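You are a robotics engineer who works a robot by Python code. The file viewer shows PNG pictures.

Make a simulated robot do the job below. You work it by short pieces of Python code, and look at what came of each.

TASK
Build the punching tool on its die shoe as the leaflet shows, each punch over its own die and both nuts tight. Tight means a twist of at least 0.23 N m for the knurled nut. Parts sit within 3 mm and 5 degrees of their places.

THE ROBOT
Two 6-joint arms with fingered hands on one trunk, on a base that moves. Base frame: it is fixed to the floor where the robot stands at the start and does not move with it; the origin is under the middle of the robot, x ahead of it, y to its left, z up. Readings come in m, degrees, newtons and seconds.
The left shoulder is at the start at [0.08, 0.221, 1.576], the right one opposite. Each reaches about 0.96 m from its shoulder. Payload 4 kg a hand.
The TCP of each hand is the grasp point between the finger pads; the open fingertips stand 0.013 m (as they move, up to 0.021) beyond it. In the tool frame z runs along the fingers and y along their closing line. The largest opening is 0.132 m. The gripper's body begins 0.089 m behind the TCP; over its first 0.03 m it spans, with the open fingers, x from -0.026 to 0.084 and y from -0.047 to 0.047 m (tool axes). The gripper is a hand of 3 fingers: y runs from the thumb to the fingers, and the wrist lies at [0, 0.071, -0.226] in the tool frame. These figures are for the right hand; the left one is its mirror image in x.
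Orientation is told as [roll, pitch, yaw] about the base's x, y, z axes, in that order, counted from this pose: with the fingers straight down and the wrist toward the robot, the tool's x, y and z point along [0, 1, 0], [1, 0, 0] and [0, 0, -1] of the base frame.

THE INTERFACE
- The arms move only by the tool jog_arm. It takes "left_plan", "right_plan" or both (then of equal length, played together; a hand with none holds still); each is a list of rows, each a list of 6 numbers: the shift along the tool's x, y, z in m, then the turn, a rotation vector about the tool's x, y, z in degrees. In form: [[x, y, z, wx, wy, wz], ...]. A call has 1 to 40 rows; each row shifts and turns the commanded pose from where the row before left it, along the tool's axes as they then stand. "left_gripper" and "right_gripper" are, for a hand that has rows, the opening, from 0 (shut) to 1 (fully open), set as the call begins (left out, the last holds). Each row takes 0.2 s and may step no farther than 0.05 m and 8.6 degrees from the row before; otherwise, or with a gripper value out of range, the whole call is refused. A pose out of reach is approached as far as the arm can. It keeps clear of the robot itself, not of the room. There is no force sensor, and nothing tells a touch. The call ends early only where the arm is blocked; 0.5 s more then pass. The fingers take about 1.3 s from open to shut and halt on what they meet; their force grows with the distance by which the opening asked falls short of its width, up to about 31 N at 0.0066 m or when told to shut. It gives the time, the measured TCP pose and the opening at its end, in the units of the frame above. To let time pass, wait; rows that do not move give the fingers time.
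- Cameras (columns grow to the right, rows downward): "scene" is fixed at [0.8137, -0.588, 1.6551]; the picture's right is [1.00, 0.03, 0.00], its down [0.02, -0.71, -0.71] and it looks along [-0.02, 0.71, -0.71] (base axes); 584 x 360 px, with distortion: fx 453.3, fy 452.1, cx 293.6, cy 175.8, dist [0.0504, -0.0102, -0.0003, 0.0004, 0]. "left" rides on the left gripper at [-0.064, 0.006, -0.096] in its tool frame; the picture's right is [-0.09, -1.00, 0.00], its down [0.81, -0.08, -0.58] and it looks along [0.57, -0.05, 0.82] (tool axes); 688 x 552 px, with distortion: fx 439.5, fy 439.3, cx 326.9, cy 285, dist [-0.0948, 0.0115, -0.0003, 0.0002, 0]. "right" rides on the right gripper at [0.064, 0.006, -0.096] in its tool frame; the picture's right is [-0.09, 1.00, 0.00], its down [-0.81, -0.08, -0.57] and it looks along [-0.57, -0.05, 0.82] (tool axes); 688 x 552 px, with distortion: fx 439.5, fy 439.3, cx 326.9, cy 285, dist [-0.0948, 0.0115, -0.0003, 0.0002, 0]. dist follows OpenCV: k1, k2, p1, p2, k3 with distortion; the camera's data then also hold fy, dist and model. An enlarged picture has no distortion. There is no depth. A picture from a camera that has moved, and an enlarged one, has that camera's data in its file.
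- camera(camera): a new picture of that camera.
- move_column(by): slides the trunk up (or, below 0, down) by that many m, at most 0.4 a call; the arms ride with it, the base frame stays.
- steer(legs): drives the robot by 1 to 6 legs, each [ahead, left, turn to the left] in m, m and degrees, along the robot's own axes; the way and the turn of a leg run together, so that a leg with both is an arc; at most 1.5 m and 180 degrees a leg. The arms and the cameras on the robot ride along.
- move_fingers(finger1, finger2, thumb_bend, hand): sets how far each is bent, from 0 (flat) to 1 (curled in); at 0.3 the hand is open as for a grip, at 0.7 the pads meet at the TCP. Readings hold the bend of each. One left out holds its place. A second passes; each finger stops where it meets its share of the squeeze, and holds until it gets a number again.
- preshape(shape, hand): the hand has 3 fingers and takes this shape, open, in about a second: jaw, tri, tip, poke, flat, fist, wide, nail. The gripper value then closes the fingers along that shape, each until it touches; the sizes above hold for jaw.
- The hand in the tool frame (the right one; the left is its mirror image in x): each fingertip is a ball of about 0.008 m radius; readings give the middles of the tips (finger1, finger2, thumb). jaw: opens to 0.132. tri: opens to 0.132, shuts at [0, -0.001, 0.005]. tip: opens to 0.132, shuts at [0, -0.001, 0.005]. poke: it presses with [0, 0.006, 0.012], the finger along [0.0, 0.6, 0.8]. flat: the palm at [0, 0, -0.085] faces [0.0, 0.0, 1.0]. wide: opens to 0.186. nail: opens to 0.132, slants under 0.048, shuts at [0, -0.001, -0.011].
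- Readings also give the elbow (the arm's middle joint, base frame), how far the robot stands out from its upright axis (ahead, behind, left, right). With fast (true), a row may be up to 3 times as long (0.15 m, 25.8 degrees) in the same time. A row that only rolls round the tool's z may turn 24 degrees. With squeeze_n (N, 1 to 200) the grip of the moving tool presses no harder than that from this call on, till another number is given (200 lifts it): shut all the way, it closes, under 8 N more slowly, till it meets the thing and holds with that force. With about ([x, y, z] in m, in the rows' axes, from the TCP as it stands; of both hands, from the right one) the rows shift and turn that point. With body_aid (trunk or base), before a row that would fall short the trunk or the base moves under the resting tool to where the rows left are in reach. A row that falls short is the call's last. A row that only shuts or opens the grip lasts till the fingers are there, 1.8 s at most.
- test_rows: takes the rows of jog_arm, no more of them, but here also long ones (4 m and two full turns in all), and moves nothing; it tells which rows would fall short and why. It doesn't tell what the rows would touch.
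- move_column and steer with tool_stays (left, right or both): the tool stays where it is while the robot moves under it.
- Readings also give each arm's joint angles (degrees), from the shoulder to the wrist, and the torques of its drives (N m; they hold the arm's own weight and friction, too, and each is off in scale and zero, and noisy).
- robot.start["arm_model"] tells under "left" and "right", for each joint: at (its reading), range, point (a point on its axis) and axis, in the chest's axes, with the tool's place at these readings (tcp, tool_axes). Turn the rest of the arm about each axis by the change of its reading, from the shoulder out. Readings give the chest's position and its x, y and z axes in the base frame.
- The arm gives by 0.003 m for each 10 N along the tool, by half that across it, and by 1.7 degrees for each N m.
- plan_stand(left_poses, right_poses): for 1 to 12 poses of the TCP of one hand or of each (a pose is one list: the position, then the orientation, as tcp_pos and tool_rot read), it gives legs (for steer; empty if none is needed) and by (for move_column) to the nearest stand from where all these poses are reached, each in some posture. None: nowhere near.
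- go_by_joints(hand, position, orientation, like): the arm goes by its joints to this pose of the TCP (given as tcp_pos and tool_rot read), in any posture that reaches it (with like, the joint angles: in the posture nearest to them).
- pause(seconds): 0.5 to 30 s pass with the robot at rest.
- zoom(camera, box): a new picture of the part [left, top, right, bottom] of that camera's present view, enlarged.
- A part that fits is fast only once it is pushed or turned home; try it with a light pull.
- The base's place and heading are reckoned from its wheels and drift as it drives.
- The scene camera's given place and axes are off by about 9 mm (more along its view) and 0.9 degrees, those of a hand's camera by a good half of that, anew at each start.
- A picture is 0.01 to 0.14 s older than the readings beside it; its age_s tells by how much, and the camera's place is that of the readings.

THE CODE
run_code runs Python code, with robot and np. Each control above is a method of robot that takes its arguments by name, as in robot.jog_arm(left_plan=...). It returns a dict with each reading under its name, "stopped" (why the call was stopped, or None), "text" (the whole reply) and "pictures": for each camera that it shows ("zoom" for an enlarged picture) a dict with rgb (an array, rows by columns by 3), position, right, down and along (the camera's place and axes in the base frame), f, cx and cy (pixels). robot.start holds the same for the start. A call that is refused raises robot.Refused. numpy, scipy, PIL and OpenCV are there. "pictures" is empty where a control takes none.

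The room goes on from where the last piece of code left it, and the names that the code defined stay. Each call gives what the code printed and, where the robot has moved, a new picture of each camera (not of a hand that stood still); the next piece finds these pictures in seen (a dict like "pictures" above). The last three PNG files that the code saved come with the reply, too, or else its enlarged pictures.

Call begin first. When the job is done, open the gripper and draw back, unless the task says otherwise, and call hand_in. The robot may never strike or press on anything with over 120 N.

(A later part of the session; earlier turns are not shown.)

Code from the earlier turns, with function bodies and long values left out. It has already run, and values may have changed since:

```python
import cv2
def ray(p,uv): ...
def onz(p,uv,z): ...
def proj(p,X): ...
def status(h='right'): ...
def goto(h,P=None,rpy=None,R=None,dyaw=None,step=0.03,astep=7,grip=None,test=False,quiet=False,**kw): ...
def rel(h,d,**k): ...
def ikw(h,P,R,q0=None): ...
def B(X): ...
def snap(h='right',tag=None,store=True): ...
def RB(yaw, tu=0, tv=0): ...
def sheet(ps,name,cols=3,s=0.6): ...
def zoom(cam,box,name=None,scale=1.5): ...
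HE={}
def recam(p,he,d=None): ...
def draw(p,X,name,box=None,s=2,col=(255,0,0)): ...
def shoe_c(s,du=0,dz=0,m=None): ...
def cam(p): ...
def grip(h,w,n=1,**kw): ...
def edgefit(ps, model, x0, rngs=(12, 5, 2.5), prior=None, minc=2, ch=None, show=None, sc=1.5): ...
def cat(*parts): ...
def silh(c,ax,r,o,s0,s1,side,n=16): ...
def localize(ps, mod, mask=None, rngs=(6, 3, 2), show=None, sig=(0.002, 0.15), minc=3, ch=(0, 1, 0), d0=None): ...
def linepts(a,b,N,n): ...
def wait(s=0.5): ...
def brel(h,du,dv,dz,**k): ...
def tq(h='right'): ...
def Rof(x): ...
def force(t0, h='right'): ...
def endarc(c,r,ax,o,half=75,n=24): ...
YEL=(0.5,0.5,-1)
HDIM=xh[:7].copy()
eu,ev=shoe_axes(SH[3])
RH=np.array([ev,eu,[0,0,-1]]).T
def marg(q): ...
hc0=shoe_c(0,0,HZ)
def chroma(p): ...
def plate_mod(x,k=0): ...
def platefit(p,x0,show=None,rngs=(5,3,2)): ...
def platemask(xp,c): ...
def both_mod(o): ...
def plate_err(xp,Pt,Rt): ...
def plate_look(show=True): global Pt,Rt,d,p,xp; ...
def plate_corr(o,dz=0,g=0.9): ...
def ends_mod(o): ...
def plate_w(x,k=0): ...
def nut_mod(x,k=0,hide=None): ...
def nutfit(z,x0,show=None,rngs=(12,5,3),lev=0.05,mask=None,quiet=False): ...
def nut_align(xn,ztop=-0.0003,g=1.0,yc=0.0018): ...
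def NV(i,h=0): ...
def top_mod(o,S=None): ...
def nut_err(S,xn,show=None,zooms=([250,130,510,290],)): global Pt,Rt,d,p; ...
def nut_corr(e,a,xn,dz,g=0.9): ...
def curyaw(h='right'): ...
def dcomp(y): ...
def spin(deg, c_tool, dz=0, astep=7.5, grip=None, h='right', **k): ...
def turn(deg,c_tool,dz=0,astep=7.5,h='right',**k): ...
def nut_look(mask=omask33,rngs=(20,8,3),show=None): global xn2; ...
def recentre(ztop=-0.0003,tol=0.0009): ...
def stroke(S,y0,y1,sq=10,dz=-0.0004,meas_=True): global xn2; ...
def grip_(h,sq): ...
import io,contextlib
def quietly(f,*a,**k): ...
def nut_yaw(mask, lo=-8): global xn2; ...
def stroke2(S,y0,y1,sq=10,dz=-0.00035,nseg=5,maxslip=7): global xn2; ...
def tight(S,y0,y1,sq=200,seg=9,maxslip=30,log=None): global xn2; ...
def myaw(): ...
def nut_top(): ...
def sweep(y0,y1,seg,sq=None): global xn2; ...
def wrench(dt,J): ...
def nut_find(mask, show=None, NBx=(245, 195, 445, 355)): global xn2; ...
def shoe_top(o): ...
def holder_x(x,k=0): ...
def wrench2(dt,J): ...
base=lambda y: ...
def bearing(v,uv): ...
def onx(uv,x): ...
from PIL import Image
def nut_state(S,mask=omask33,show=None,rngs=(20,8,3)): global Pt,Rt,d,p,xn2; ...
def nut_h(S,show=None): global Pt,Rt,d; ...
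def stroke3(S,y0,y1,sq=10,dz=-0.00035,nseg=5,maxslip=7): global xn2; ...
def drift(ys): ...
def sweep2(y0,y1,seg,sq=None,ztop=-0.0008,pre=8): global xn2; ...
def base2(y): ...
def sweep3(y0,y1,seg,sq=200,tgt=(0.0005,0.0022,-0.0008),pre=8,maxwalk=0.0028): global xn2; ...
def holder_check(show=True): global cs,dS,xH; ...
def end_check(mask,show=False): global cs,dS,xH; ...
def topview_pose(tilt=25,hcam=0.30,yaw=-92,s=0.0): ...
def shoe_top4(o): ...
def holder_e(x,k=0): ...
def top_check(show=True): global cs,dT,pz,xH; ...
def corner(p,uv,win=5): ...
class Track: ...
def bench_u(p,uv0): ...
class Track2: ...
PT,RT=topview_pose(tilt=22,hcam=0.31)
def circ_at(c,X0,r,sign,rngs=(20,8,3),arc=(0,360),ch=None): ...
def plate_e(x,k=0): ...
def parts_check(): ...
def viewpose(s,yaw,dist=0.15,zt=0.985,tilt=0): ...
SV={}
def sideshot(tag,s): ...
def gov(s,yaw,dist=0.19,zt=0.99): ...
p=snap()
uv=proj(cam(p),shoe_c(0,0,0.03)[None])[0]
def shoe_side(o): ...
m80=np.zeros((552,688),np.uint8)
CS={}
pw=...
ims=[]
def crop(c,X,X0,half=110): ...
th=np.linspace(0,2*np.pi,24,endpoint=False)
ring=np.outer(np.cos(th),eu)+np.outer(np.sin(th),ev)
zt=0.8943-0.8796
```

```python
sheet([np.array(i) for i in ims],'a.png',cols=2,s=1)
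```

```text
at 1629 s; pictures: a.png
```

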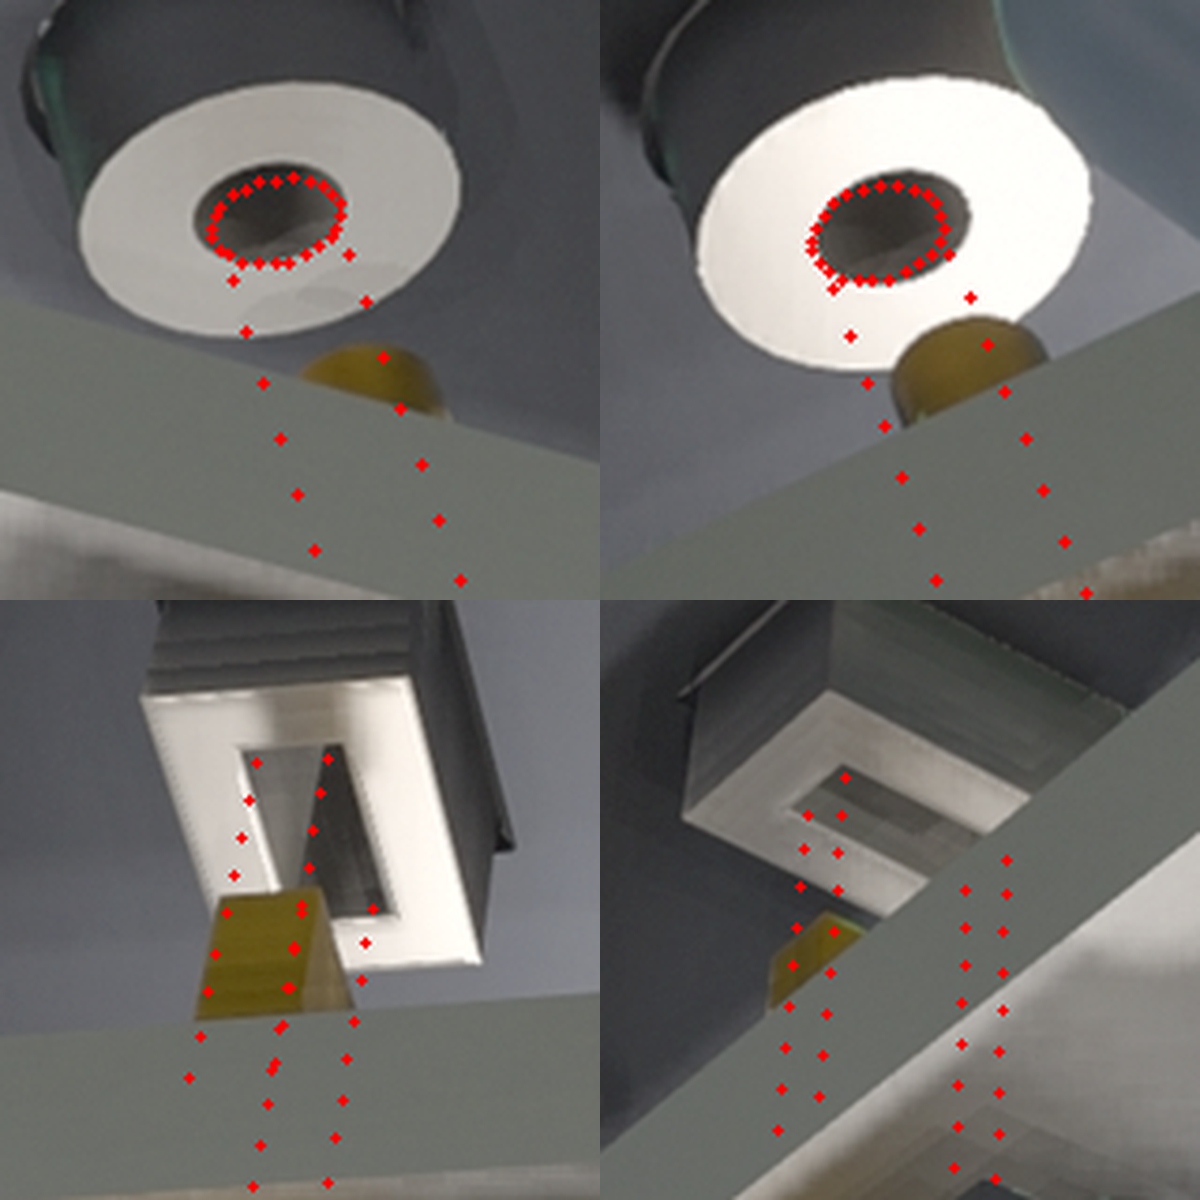

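```python
TV={}
def tipshot(tag,s):
    p=snap(); uv=proj(cam(p),shoe_c(s,0,0.025)[None])[0]; print(np.round(uv)); z=zoom('right',[uv[0]-58,uv[1]-46,uv[0]+58,uv[1]+46]); TV[tag]=(p,z)
gov(-0.04,-135,0.23,0.99); gov(-0.04,-135,0.23,0.94); tipshot('f2',-0.04)
gov(-0.04,-85,0.21,0.93); tipshot('f1',-0.04)
gov(0.04,-125,0.22,0.935); tipshot('r2',0.04)
gov(0.04,-92,0.21,0.93); tipshot('r3',0.04)
gov(0.04,-62,0.21,0.93); tipshot('r1',0.04)
sheet([TV[t][1] for t in ('r1','r3','r2','f1','f2')],'a.png',cols=3,s=0.75)
```

```text
t=1630.2 right P=[0.7854 0.1971 0.9897] rpy=[  -0.3    0.3 -101.7] err_mm=[ 0.3 -1.  -0.3] errdeg=[ 0.4  0.2 -0.1] w=0.0787 q=[ 18   5   0  92  36 -80 116]
t=1631.7 right P=[0.7857 0.1984 0.9395] rpy=[  -0.4    0.3 -101.7] err_mm=[ 0.7  0.3 -0.5] errdeg=[ 0.4  0.3 -0.1] w=0.0787 q=[ 18   6   0  83  38 -73 110]
[370. 485.]
t=1634.3 right P=[0.733  0.3186 0.9295] rpy=[  0.    0.2 -51.6] err_mm=[-0.4  0.4 -0.5] errdeg=[ 0.2  0.1 -0. ] w=0.0787 q=[  2  16   0  69  40 -91  80]
[369. 485.]
t=1636.7 right P=[0.7323 0.2926 0.9355] rpy=[  0.    0.2 -91.9] err_mm=[1.  0.6 0.5] errdeg=[ 0.2 -0.  -0.3] w=0.0787 q=[  3   5   0  83  36 -70 114]
[371. 485.]
t=1638.9 right P=[0.6993 0.3721 0.9298] rpy=[  0.2   0.4 -58.8] err_mm=[ 1.6  2.4 -0.2] errdeg=[ 0.4  0.  -0.2] w=0.0787 q=[ -6  14   0  71  41 -82  92]
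[372. 488.]
t=1641.0 right P=[0.6435 0.4205 0.9292] rpy=[ -0.2   0.2 -28.8] err_mm=[ 1.   1.9 -0.8] errdeg=[-0.1  0.3 -0.2] w=0.0787 q=[-15  20   0  63  39 -93  75]
[370. 486.]
at 1641 s; pictures: scene, right, a.png
```

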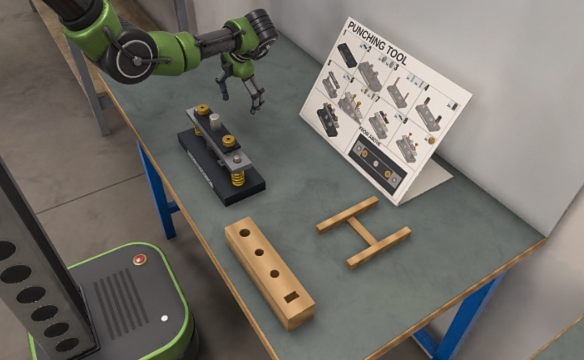

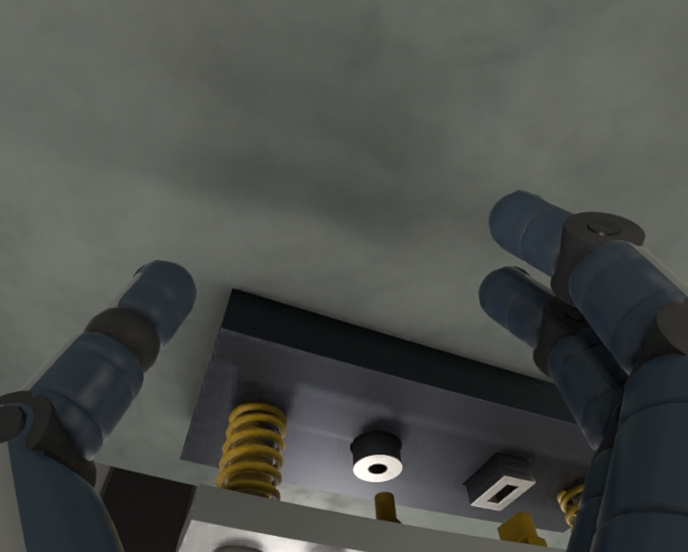

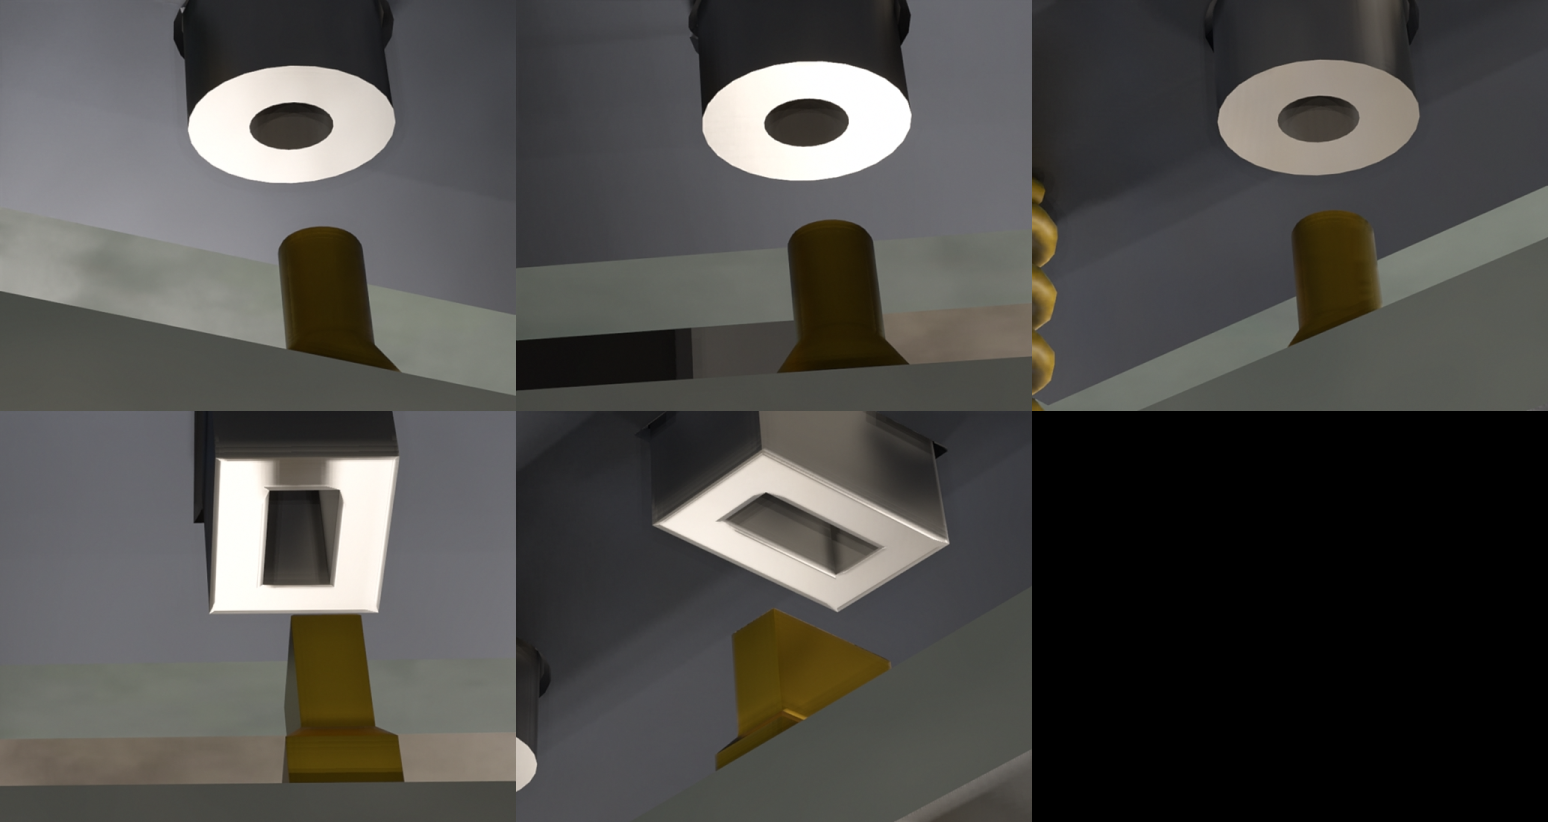

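```python
obs={'r1':((291.5,125),(320,249)),'r3':((290.5,122),(314,243)),'r2':((286.5,118.5),(300.5,233)),'f1':((300,127),(326.5,204)),'f2':((285,122),(295.5,236))}
def tipoff(tags,s,offs={}):
    A=[];b=[]
    for t in tags:
        c=recam(TV[t][1],HE['right'],np.array([0,0,0,0,0,0.008])); D=shoe_c(s,0,zt)
        o=c['position']+(D-onz(c,[np.array(obs[t][0])/0.75],D[2])[0]); r=ray(c,[np.array(obs[t][1])/0.75])[0]; r/=np.linalg.norm(r)
        M=np.eye(3)-np.outer(r,r); A.append(M); b.append(M@(o-D-offs.get(t,0)))
    x,res,_,_=np.linalg.lstsq(np.vstack(A),np.concatenate(b),rcond=None); print(tags,'tip - die (u,v,z) mm',np.round(np.array([x@eu,x@ev,x[2]])*1000,2),'res',np.round(np.sqrt(res)*1000,2))
tipoff(('r1','r3','r2'),0.04); tipoff(('f1','f2'),-0.04,{'f1':eu*0.0095})
```

```text
('r1', 'r3', 'r2') tip - die (u,v,z) mm [ 1.46 -1.37 16.35] res [0.1]
('f1', 'f2') tip - die (u,v,z) mm [ 1.15 -1.05 16.35] res [0.33]
at 1641 s; pictures: none, as the robot has not moved
```

```python
TH=np.array([0,-0.075,0.004]); dq=np.array([-0.0020,0.0045,-0.0005])
def thumbpose(s,du,z,yaw): R=RB(yaw); return shoe_c(s,du,z-0.8796)-dq-R@TH,R
P,R=thumbpose(0.113,0.0266+0.008+0.012,0.945,-60)
rel('right',[0,0,0.06],quiet=True); grip('right',0.132,5)
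goto('right',P+[0,0,0.05],R=R,quiet=True); goto('right',P,R=R,quiet=True,step=0.012); wait(0.6); status(); p=snap()
```

```text
w 0.1319 bend [0.3, 0.3, 0.27] tips [[0.0119, 0.074, 0.0056], [-0.0127, 0.0734, 0.0045], [-0.0001, -0.0746, 0.0031]]
t=1646.8 right P=[0.6441 0.3411 0.949 ] rpy=[  0.1   0.2 -26.8] err_mm=[ 0.1  1.5 -0.5] errdeg=[ 0.2  0.1 -0.2] w=0.1319 q=[  -8   10    0   80   38 -104   72]
at 1647 s; pictures: scene, right
```

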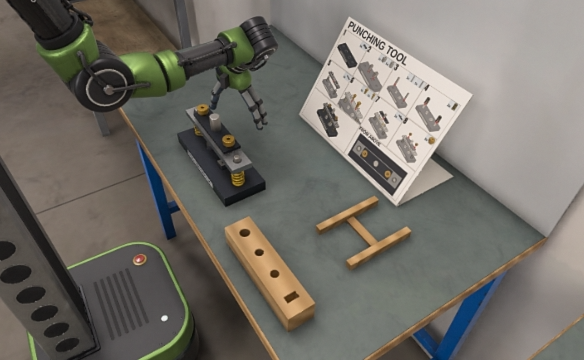

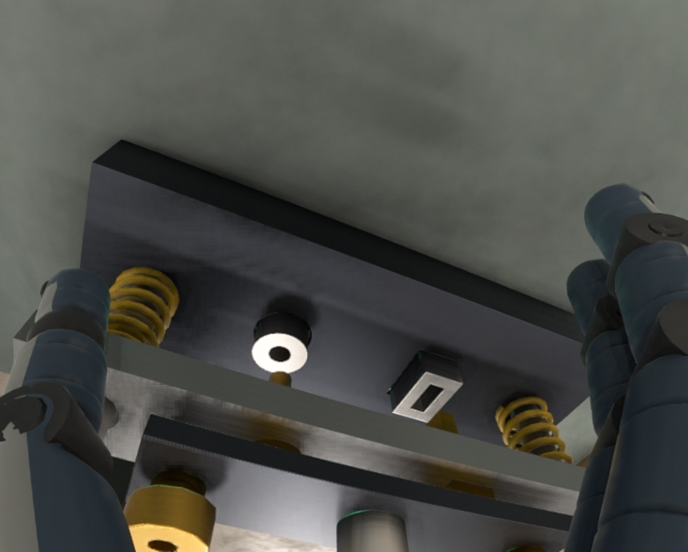

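```python
def hcorner(s,t): R=Rof(xH)@RH; return xH[:3]+R[:,0]*s*HDIM[0]/2+R[:,1]*t*HDIM[1]/2
class STrack:
    def __init__(s,pts):
        s.box=[175,95,265,180]; z=zoom('scene',s.box); s.c=cam(z); s.g0=cv2.cvtColor(z['rgb'],cv2.COLOR_RGB2GRAY); s.z=z
        s.uv=np.array([corner(z,u,7) for u in proj(s.c,np.array(pts))]); print(np.round(proj(s.c,np.array(pts)),1).tolist(),np.round(s.uv,1).tolist()); s.X0=onz(s.c,s.uv,0.95)
    def step(s):
        z=zoom('scene',s.box); g=cv2.cvtColor(z['rgb'],cv2.COLOR_RGB2GRAY)
        q,st,_=cv2.calcOpticalFlowPyrLK(s.g0,g,s.uv.astype(np.float32)[:,None],None,winSize=(21,21),maxLevel=1)
        return np.round(np.array([B(x)[:2] for x in onz(s.c,q[:,0].astype(float),0.95)-s.X0])*1000,2)
st=STrack([hcorner(1,-1),hcorner(-1,1)]); draw(st.c,st.X0,'a.png',s=2)
t0=tq('right')
for k in range(3):
    brel('right',-0.002,0,0,quiet=True); wait(0.5); print(k,st.step().tolist(),'F',force(t0))
```

```text
[[144.5, 64.5], [422.5, 283.3]] [[145.7, 64.0], [425.5, 284.8]]
0 [[-0.0, 0.0], [-0.02, 0.0]] F [-0.2  0.  -1.1]
1 [[-0.0, 0.0], [-0.02, -0.0]] F [ 0.2 -0.3 -0.5]
2 [[-0.01, -0.02], [-0.03, 0.01]] F [ 0.1 -0.5  0.2]
at 1650 s; pictures: scene, right, a.png
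```

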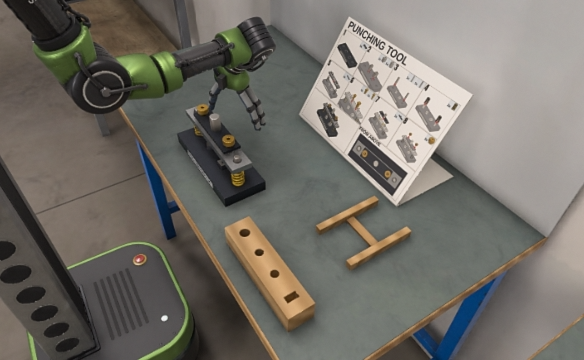

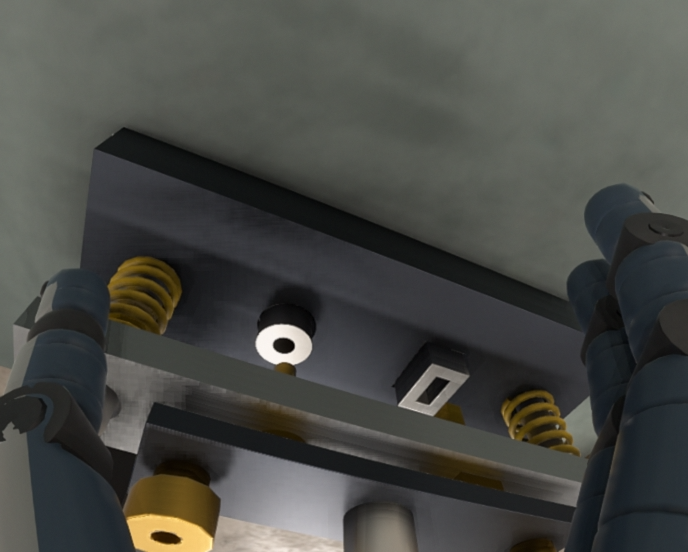

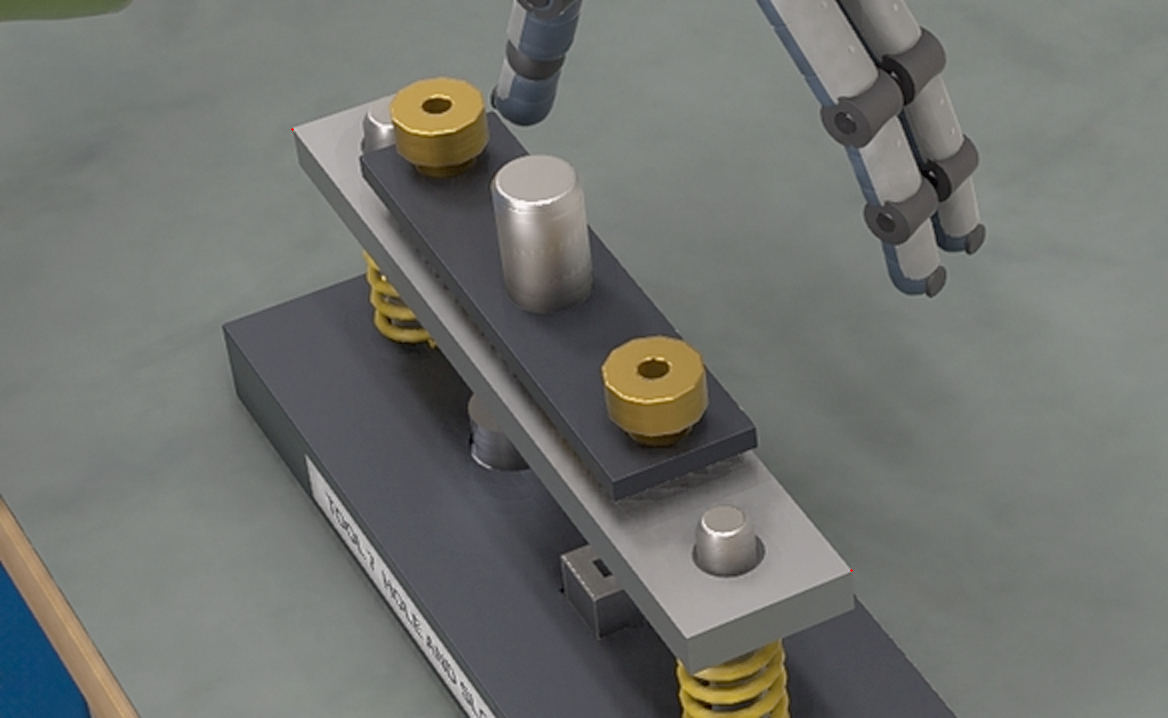

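```python
for k in range(16):
    brel('right',-0.0007,0,0,quiet=True); wait(0.5); s_=st.step(); F=force(t0); print(k,s_.tolist(),'F',F)
    if s_[0,0]<-1.7 or abs(F[0])>9: break
for k in range(3):
    brel('right',0.002,0,0,quiet=True); wait(0.5); print('back',st.step().tolist(),'F',force(t0))
```

```text
0 [[-0.0, -0.0], [-0.03, 0.01]] F [-0.  -0.5 -0.6]
1 [[-0.0, -0.0], [-0.02, -0.0]] F [ 0.2 -0.5  0.1]
2 [[-0.0, -0.0], [-0.02, 0.0]] F [ 0.2 -0.6 -0.1]
3 [[0.0, 0.02], [-0.02, -0.0]] F [ 0.  -0.5 -0.4]
4 [[-0.0, -0.0], [-0.02, -0.0]] F [ 0.  -0.3 -0.4]
5 [[-0.0, 0.0], [-0.02, 0.0]] F [ 0.  -0.1 -0.2]
6 [[-0.04, -0.17], [-0.02, 0.04]] F [ 0.4 -0.2  0.6]
7 [[-0.18, -0.18], [-0.02, 0.05]] F [ 2.7 -0.5  0.7]
8 [[-0.7, -0.18], [-0.02, 0.11]] F [ 3.5 -0.4  0. ]
9 [[-1.75, -0.26], [0.04, 0.26]] F [ 3.8 -1.2 -0.7]
back [[-1.71, -0.23], [0.04, 0.25]] F [ 2.6 -1.5  0.1]
back [[-1.59, -0.13], [0.09, 0.24]] F [ 0.2 -0.6  1.4]
back [[-1.58, -0.12], [0.08, 0.25]] F [ 0.  -0.6  0.4]
at 1664 s; pictures: scene, 3346_zoom.png, 3350_zoom.png, 3354_zoom.png
```

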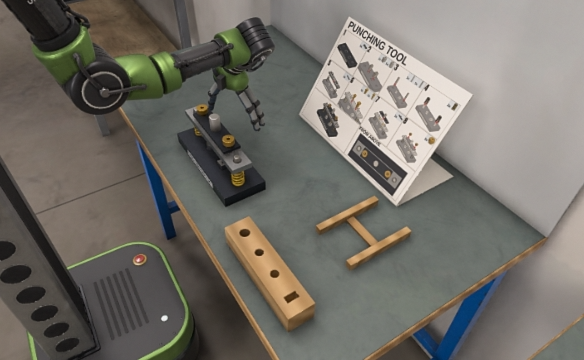

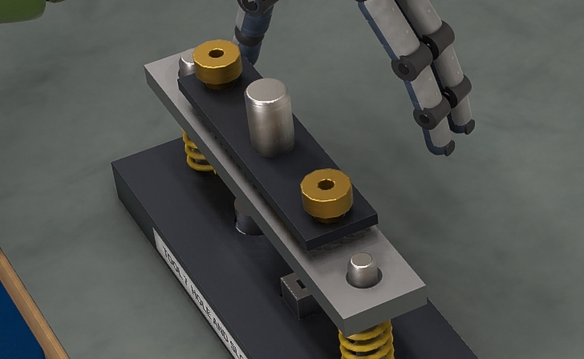

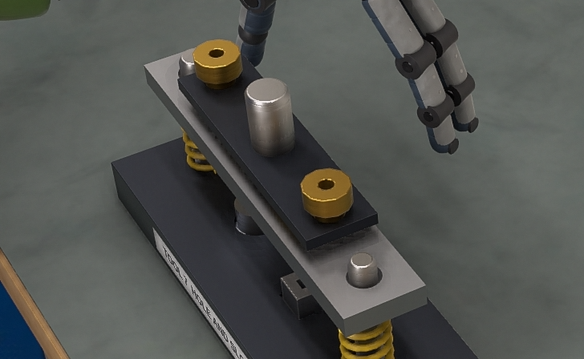

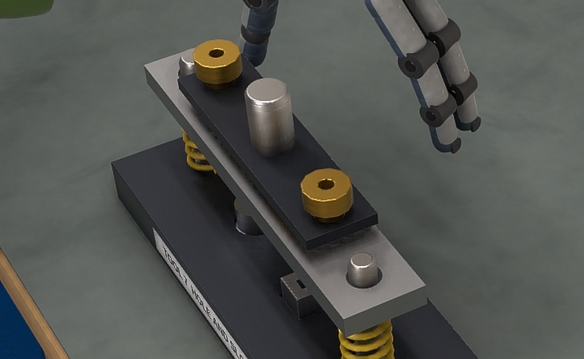

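```python
brel('right',0.015,0,0,quiet=True); rel('right',[0,0,0.05],quiet=True)
dq=np.array([-0.0010,0.0060,-0.0005])
P,R=thumbpose(-0.132-0.001-0.008-0.010,0.0,0.945,-130)
for Pq,Rq in ((P,R),(P+[0,0,0.08],R)): q,e=ikw('right',Pq,Rq,[20,-10,0,100,40,-90,110]); print(np.round(q),round(e,1),marg(q))
goto('right',shoe_c(0.0,0.10,0.175),R=RB(-100),quiet=True)
goto('right',shoe_c(-0.12,0.04,0.175),R=RB(-130),quiet=True)
goto('right',P+[0,0,0.09],R=R,quiet=True); goto('right',P+[0,0,0.03],R=R,quiet=True); wait(0.5); status(); p=snap(); print(st.step().tolist())
```

```text
[ 39. -11.   0. 103.  40. -91.  91.] 0.0 23
[  39.  -11.    0.  116.   41. -102.  100.] 0.0 13
t=1671.9 right P=[0.6813 0.0538 0.9785] rpy=[ -0.4  -0.1 -96.8] err_mm=[-0.1 -0.7 -1. ] errdeg=[-0.1  0.4 -0.2] w=0.1315 q=[ 39 -11   0 108  40 -95  94]
[[-45.06, 40.89], [-42.71, 47.74]]
at 1672 s; pictures: scene, right, 3370_zoom.png
```

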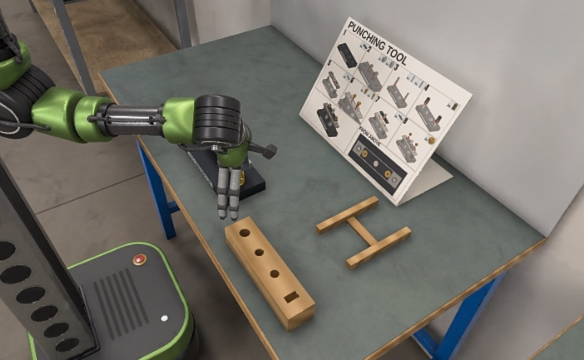

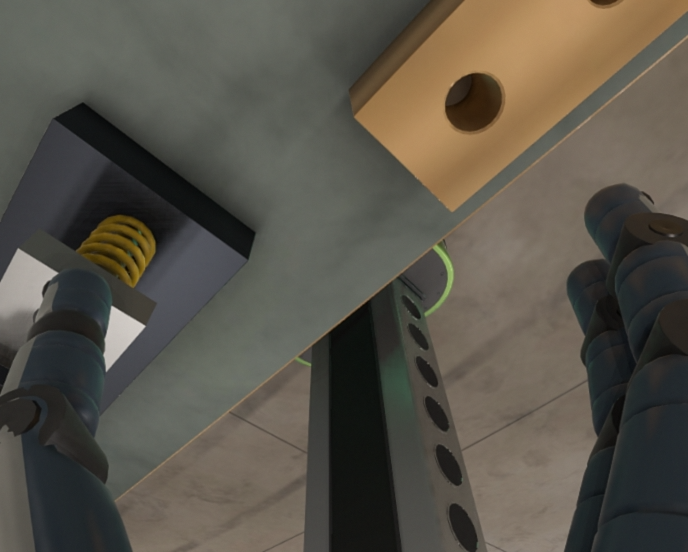

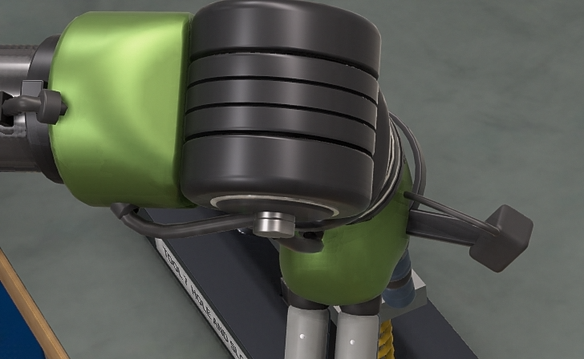

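```python
goto('right',P,R=R,quiet=True,step=0.008); wait(0.6); status(); z=zoom('scene',st.box,'a.png'); p=snap(); zz=zoom('right',[0,120,280,400],'b.png')
```

```text
t=1673.8 right P=[0.6788 0.0558 0.9489] rpy=[ -0.4  -0.1 -96.8] err_mm=[-2.6  1.3 -0.6] errdeg=[-0.1  0.4 -0.2] w=0.1315 q=[ 39 -11   0 103  40 -91  91]
at 1674 s; pictures: scene, right, a.png, b.png
```

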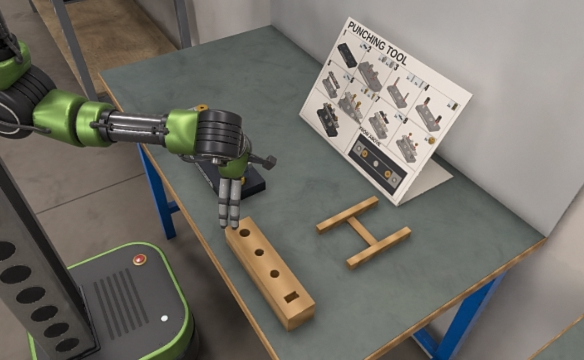

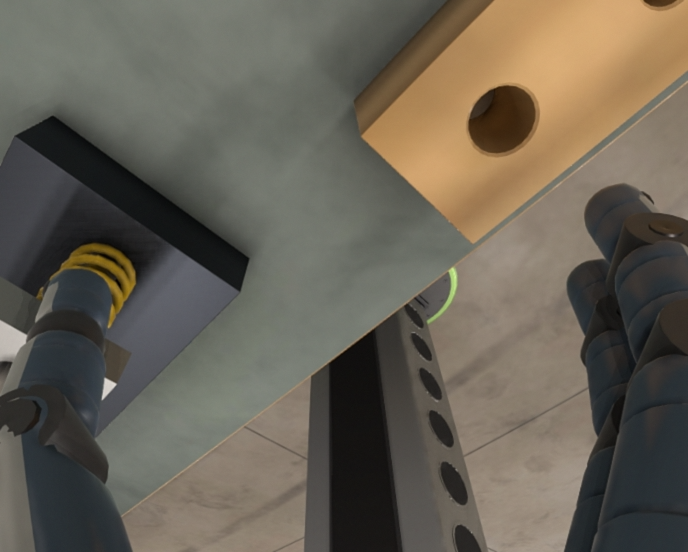

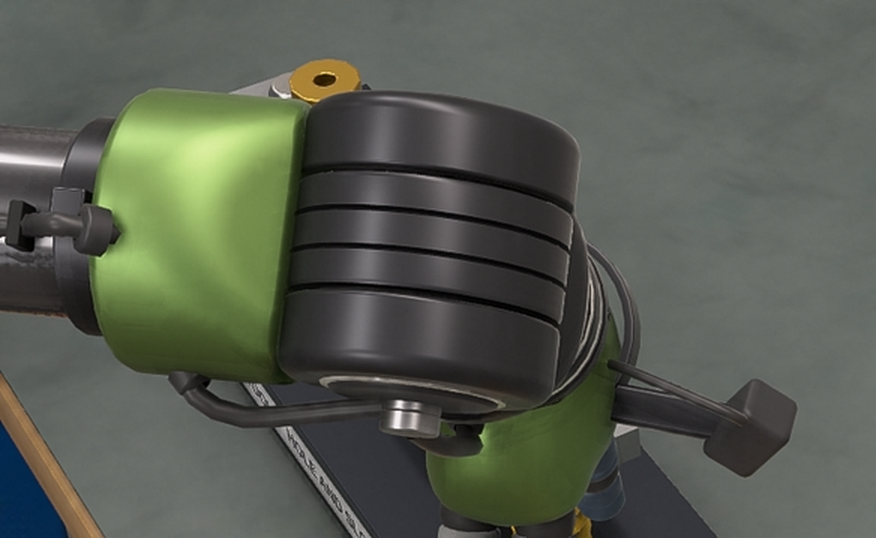

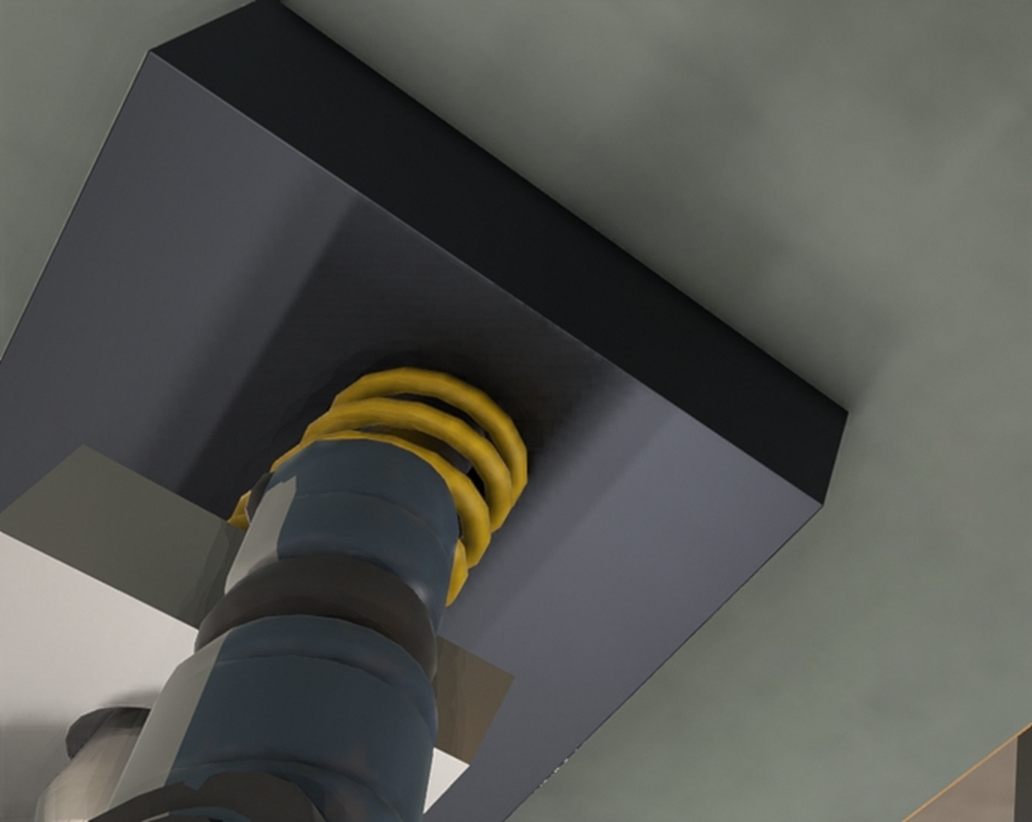

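```python
class STrack2(STrack):
    def __init__(s,uv,zz,win=15):
        s.box=[175,95,265,180]; z=zoom('scene',s.box); s.c=cam(z); s.g0=cv2.cvtColor(z['rgb'],cv2.COLOR_RGB2GRAY); s.uv=np.array(uv,float); s.zz=zz; s.X0=onz(s.c,s.uv,zz); s.win=win
    def step(s):
        z=zoom('scene',s.box); g=cv2.cvtColor(z['rgb'],cv2.COLOR_RGB2GRAY)
        q,st,_=cv2.calcOpticalFlowPyrLK(s.g0,g,s.uv.astype(np.float32)[:,None],None,winSize=(s.win,s.win),maxLevel=0)
        return np.round(np.array([B(x)[:2] for x in onz(s.c,q[:,0].astype(float),s.zz)-s.X0])*1000,2)
st2=STrack2([(426,304)],0.938); t0=tq('right')
for k in range(22):
    brel('right',0,0.002 if k<2 else 0.0007,0,quiet=True); wait(0.5); s_=st2.step(); F=force(t0); print(k,s_.tolist(),'F',F)
    if s_[0,1]>1.0 or np.abs(s_).max()>2.5 or np.abs(F[:2]).max()>11: break
for k in range(3):
    brel('right',0,-0.002,0,quiet=True); wait(0.5); print('back',st2.step().tolist(),'F',force(t0))
```

```text
0 [[-0.01, 0.02]] F [-0.   0.  -0.1]
1 [[-0.0, 0.01]] F [-0.1  0.3  0.2]
2 [[-0.0, 0.06]] F [-0.1 -0.2  1.3]
3 [[0.0, 0.03]] F [ 0.4  0.  -0.8]
4 [[-0.01, 0.05]] F [-0.1  0.1  0.1]
5 [[-0.0, 0.03]] F [-0.1 -0.2  0.4]
6 [[-0.0, 0.08]] F [ 0.  -0.2  0.1]
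7 [[-0.0, 0.05]] F [ 0.1 -0.1  0.3]
8 [[-0.01, 0.08]] F [ 0.1 -1.2  1. ]
9 [[-0.02, 0.13]] F [-0.4 -1.9  1.5]
10 [[-0.01, 0.14]] F [ 0.1 -2.7 -0.4]
11 [[-0.02, 0.23]] F [-0.4 -4.7  1.8]
12 [[-0.02, 0.34]] F [ 0.4 -4.6 -1.2]
13 [[-0.01, 0.39]] F [-1.3 -6.8  2. ]
14 [[-0.0, 0.65]] F [-1.5 -6.2  1.3]
15 [[-0.01, 2.06]] F [ 0.4 -6.2  1.7]
back [[-0.02, 2.11]] F [-0.  -3.9  0.5]
back [[-0.02, 2.0]] F [ 0.  -0.1 -0.5]
back [[-0.01, 1.97]] F [-0.  -0.1  0.5]
at 1693 s; pictures: scene, right, 3447_zoom.png, 3451_zoom.png, 3455_zoom.png
```

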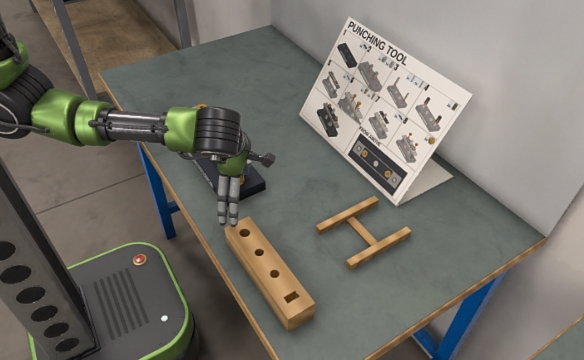

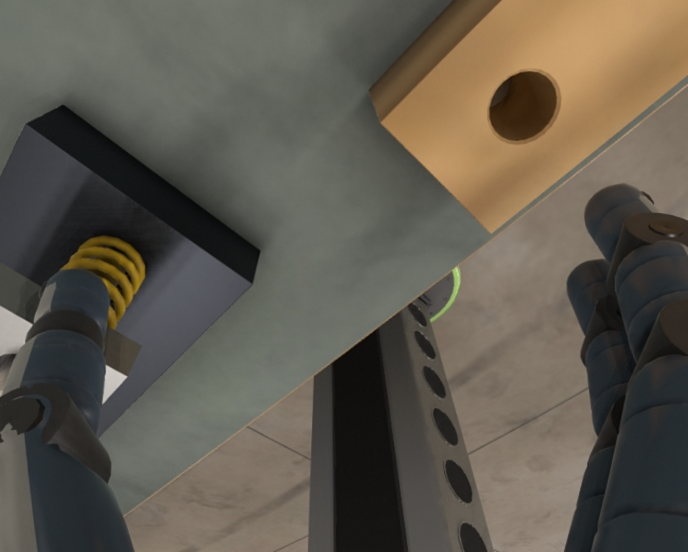

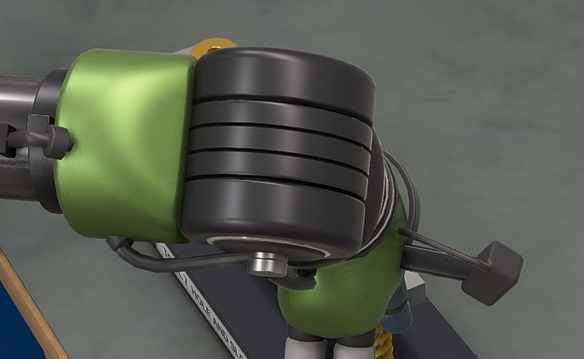

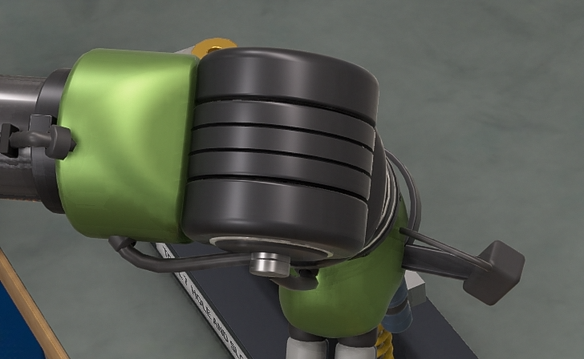

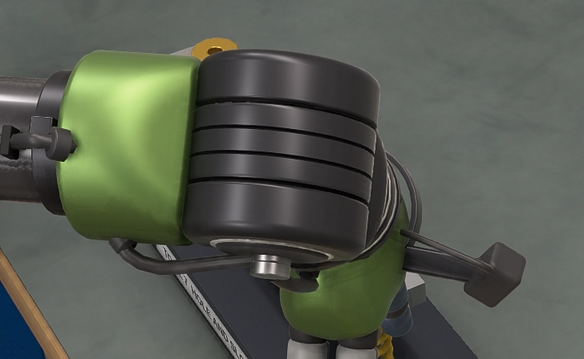

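```python
brel('right',0,-0.01,0,quiet=True); rel('right',[0,0,0.03],quiet=True,step=0.01); rel('right',[0,0,0.075],quiet=True)
goto('right',shoe_c(-0.10,0.0,0.195),R=RB(-125),quiet=True)
goto('right',PT,R=RT,quiet=True); wait(1.0); status(); print(st.step().tolist()); top_check(); quietly(parts_check)
```

```text
t=1700.8 right P=[0.5783 0.2482 1.0748] rpy=[ 22.    0.2 -58.7] err_mm=[ 2.3 -0.1 -2.2] errdeg=[ 0.2  0.1 -0.1] w=0.1317 q=[ -3 -25   0 132  39 -84  89]
[[-1.71, 1.83], [0.95, 2.26]]
  loc n=439 med=0.79 inl=0.83 d_mm=[-3.3   5.84 -0.25] deg=[-0.05 -0.19  0.5 ] sd=[0.2  0.21 0.05]
  fit n=280 med=0.20px inl=1.00
centre [0.4  1.34 0.05] rot [-0.15 -0.09  0.19]  ends +v,-v [ 0.05  1.32 -0.27] [0.76 1.35 0.38]
plate vs shoe [ 1.06  2.63 19.14] [-0.12 -0.08  0.06]
thick top [-0.48  2.52  7.61]
thin top [-0.03 -0.94  5.72]
nut2 [ 0.12  1.53 13.7 ]
nut1 [ 0.6   1.09 13.62]
at 1701 s; pictures: scene, right, a.png, b.png
```

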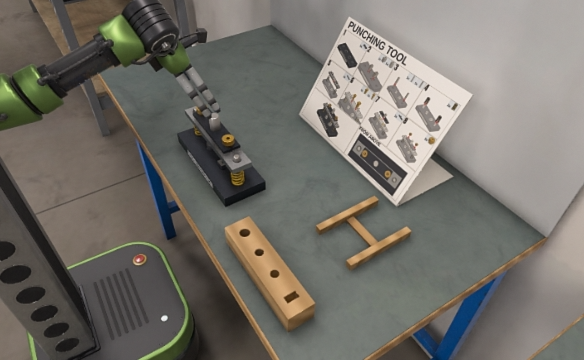

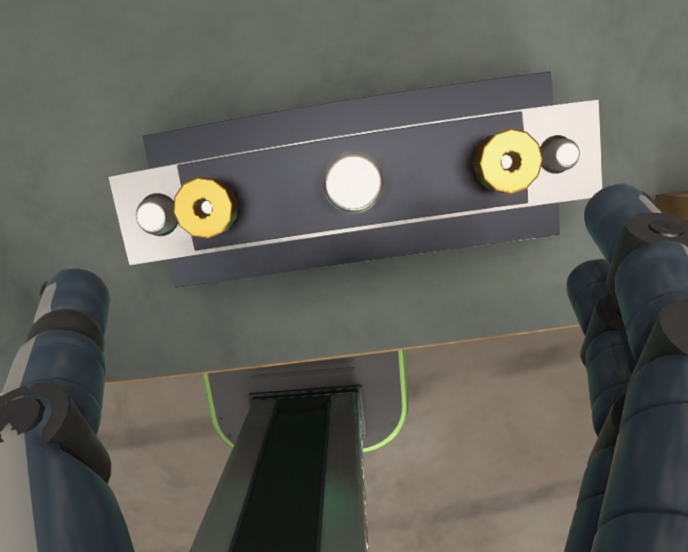

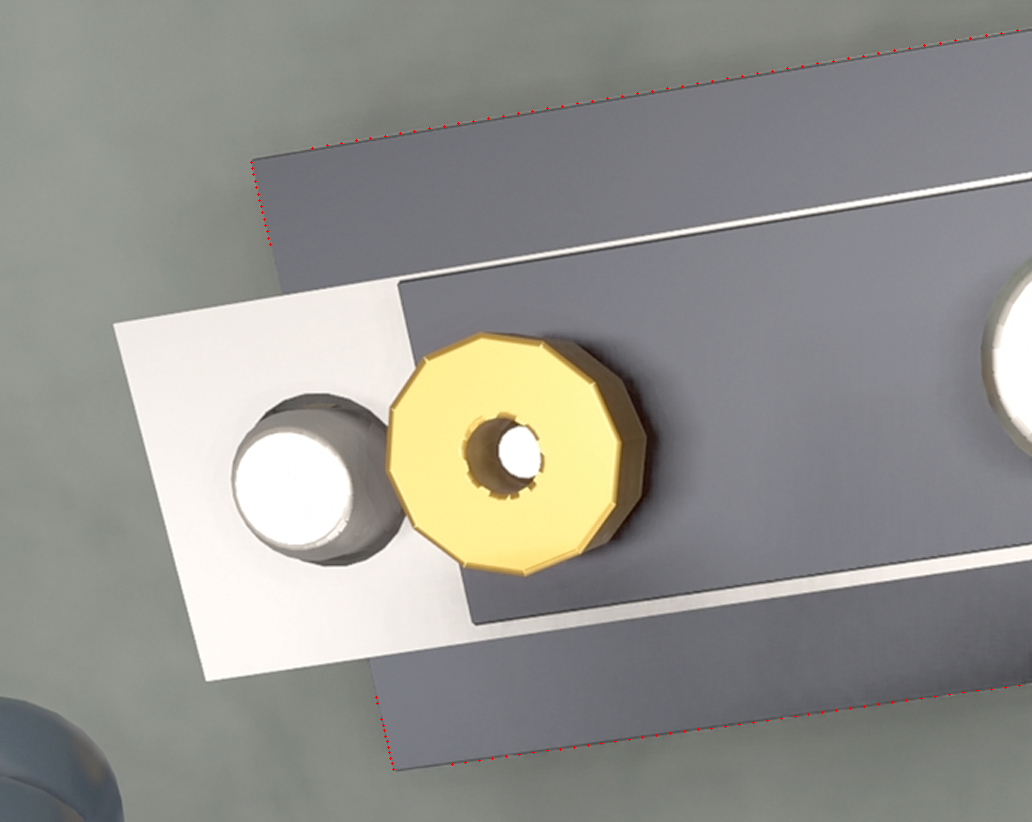

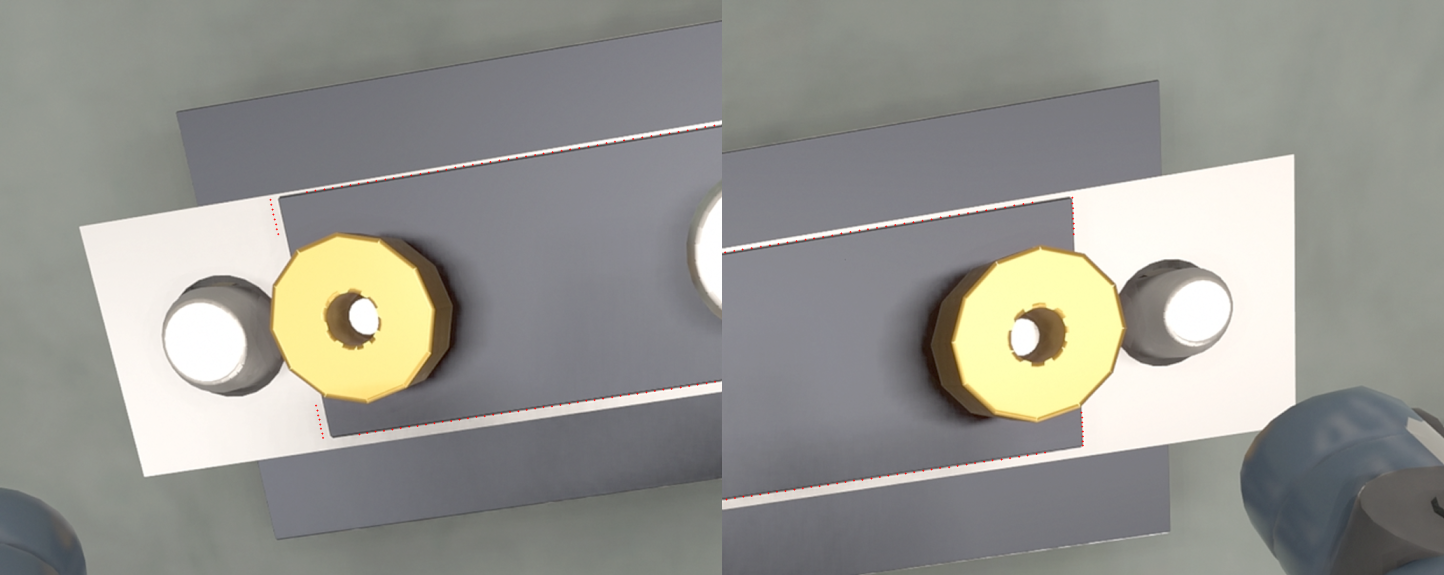

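```python
grip('right',0.08,3)
P,R=viewpose(0.108,-62,0.19,0.99)
goto('right',np.r_[shoe_c(0.03,0.06)[:2],1.075],R=RB(-90),quiet=True)
goto('right',np.r_[P[:2],1.06],R=RB(-68),quiet=True); goto('right',P,R=R,quiet=True); wait(0.6)
SV_old=dict(SV); SV={}
sideshot('k1',0.108); SV['k1']+= (zoom('right',[280,225,500,475]),)
gov(0.04,-62,0.21,0.93); tipshot('r1',0.04)
gov(0.108,-90,0.21); gov(0.108,-120,0.21); sideshot('k2',0.108); SV['k2']+=(zoom('right',[200,230,480,500]),)
gov(0.04,-125,0.22,0.935); tipshot('r2',0.04)
gov(-0.04,-85,0.21,0.93); tipshot('f1',-0.04)
gov(-0.108,-90); sideshot('n1',-0.108); SV['n1']+=(zoom('right',[220,230,500,500]),)
gov(-0.04,-135,0.23,0.94); tipshot('f2',-0.04)
gov(-0.108,-135); sideshot('n2',-0.108); SV['n2']+=(zoom('right',[200,230,480,500]),)
def springs():
    global pw
    for tag,v in SV.items():
        with contextlib.redirect_stdout(io.StringIO()) as b_:
            Pt,Rt,dd=localize([v[0]],shoe_side,m80,rngs=(8,4),sig=(0.004,0.2),d0=np.array([-0.002,0.004,-0.001,0,0,0.008]),minc=1.5)
            Pt,Rt,dd=localize(list(v),shoe_side,m80,rngs=(3,2,1.5),sig=(0.004,0.2),d0=dd,minc=1.5)
        print(tag,b_.getvalue().splitlines()[-1]); CS[tag]=[recam(q,HE['right'],dd) for q in v]
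    for tags,s in ((('k1','k2'),0.108),(('n1','n2'),-0.108)):
        pw=[CS[t][1] for t in tags]
        def mod(x,k):
            o=pw[k]['position']; c=shoe_c(s+x[1],x[0],0.0018+x[2]); ax=np.array([0,0,1.])
            return cat(silh(c,ax,0.0148,o,0,.025,1,20)+(-1,),silh(c,ax,0.0148,o,0,.025,-1,20)+(-1,),endarc(c,0.0148,ax,o)+(-1,))
        x=edgefit(pw,mod,np.zeros(3),rngs=(30,12,6,3),ch=YEL,minc=4,prior=lambda x:x/np.array([.005,.005,.002]),show='b.png' if s>0 else 'c.png'); print('spring',s,np.round(x*1000,2))
springs()
sheet([TV[t][1] for t in ('r1','r2','f1','f2')],'a.png',cols=2,s=0.75)
```

```text
w 0.0801 bend [0.46, 0.46, 0.46] tips [[0.0122, 0.0463, 0.0054], [-0.0119, 0.0473, 0.0068], [-0.0008, -0.0492, 0.004]]
t=1709.4 right P=[0.6427 0.419  0.9298] rpy=[  0.1   0.4 -28.7] err_mm=[ 0.2  0.4 -0.2] errdeg=[ 0.3  0.3 -0.1] w=0.0802 q=[-15  20   0  63  39 -93  74]
[369. 485.]
t=1711.2 right P=[0.6548 0.4288 0.9883] rpy=[ -0.2   0.2 -56.8] err_mm=[-1.  -0.6 -1.7] errdeg=[ 0.1  0.3 -0.2] w=0.0802 q=[-14  15   0  80  39 -85 104]
t=1713.3 right P=[0.6822 0.3601 0.9887] rpy=[  0.    0.2 -86.9] err_mm=[ 0.7 -0.1 -1.3] errdeg=[ 0.2  0.  -0.3] w=0.0802 q=[ -8   5   0  92  33 -73 124]
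t=1715.4 right P=[0.7307 0.2931 0.9347] rpy=[ -0.4   0.2 -92. ] err_mm=[-0.6  1.1 -0.3] errdeg=[ 0.2  0.4 -0.4] w=0.0802 q=[  3   5   0  83  36 -70 114]
[372. 483.]
t=1717.7 right P=[0.7342 0.32   0.93  ] rpy=[ -0.1   0.2 -51.8] err_mm=[0.8 1.8 0. ] errdeg=[ 0.1  0.2 -0.2] w=0.0802 q=[  2  16   0  69  40 -91  80]
[371. 485.]
t=1719.5 right P=[0.7638 0.2436 0.9878] rpy=[  0.1   0.4 -57. ] err_mm=[ 0.3  1.8 -2.2] errdeg=[ 0.4  0.1 -0.4] w=0.0802 q=[  12   12    0   83   40 -102   84]
t=1722.0 right P=[0.7859 0.1994 0.9401] rpy=[  -0.3    0.3 -101.6] err_mm=[0.9 1.3 0.1] errdeg=[ 0.4  0.2 -0. ] w=0.0802 q=[ 17   6   0  83  38 -73 110]
[371. 485.]
t=1723.6 right P=[0.7868 0.1504 0.9921] rpy=[  -0.3    0.3 -101.5] err_mm=[ 1.7 -0.1  2.1] errdeg=[0.4 0.2 0.1] w=0.0802 q=[ 24   4   0  94  38 -84 111]
k1   loc n=212 med=0.79 inl=0.97 d_mm=[-4.29  4.15 -0.67] deg=[0.08 0.1  0.28] sd=[0.24 0.37 0.81]
k2   loc n=257 med=0.33 inl=0.98 d_mm=[-1.42  5.85  2.39] deg=[ 0.2  -0.09  0.38] sd=[2.63 0.78 2.97]
n1   loc n=217 med=0.73 inl=0.90 d_mm=[-2.17  5.1  -2.08] deg=[0.11 0.12 0.47] sd=[0.23 0.33 0.58]
n2   loc n=389 med=0.53 inl=0.99 d_mm=[ 0.45  7.88 -1.21] deg=[-0.28  0.05  0.5 ] sd=[0.07 0.08 0.27]
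  fit n=114 med=0.92px inl=0.65
spring 0.108 [-0.91  0.16 -0.59]
  fit n=96 med=0.92px inl=0.68
spring -0.108 [-1.21  1.45  0.69]
at 1724 s; pictures: scene, right, b.png, c.png, a.png
```

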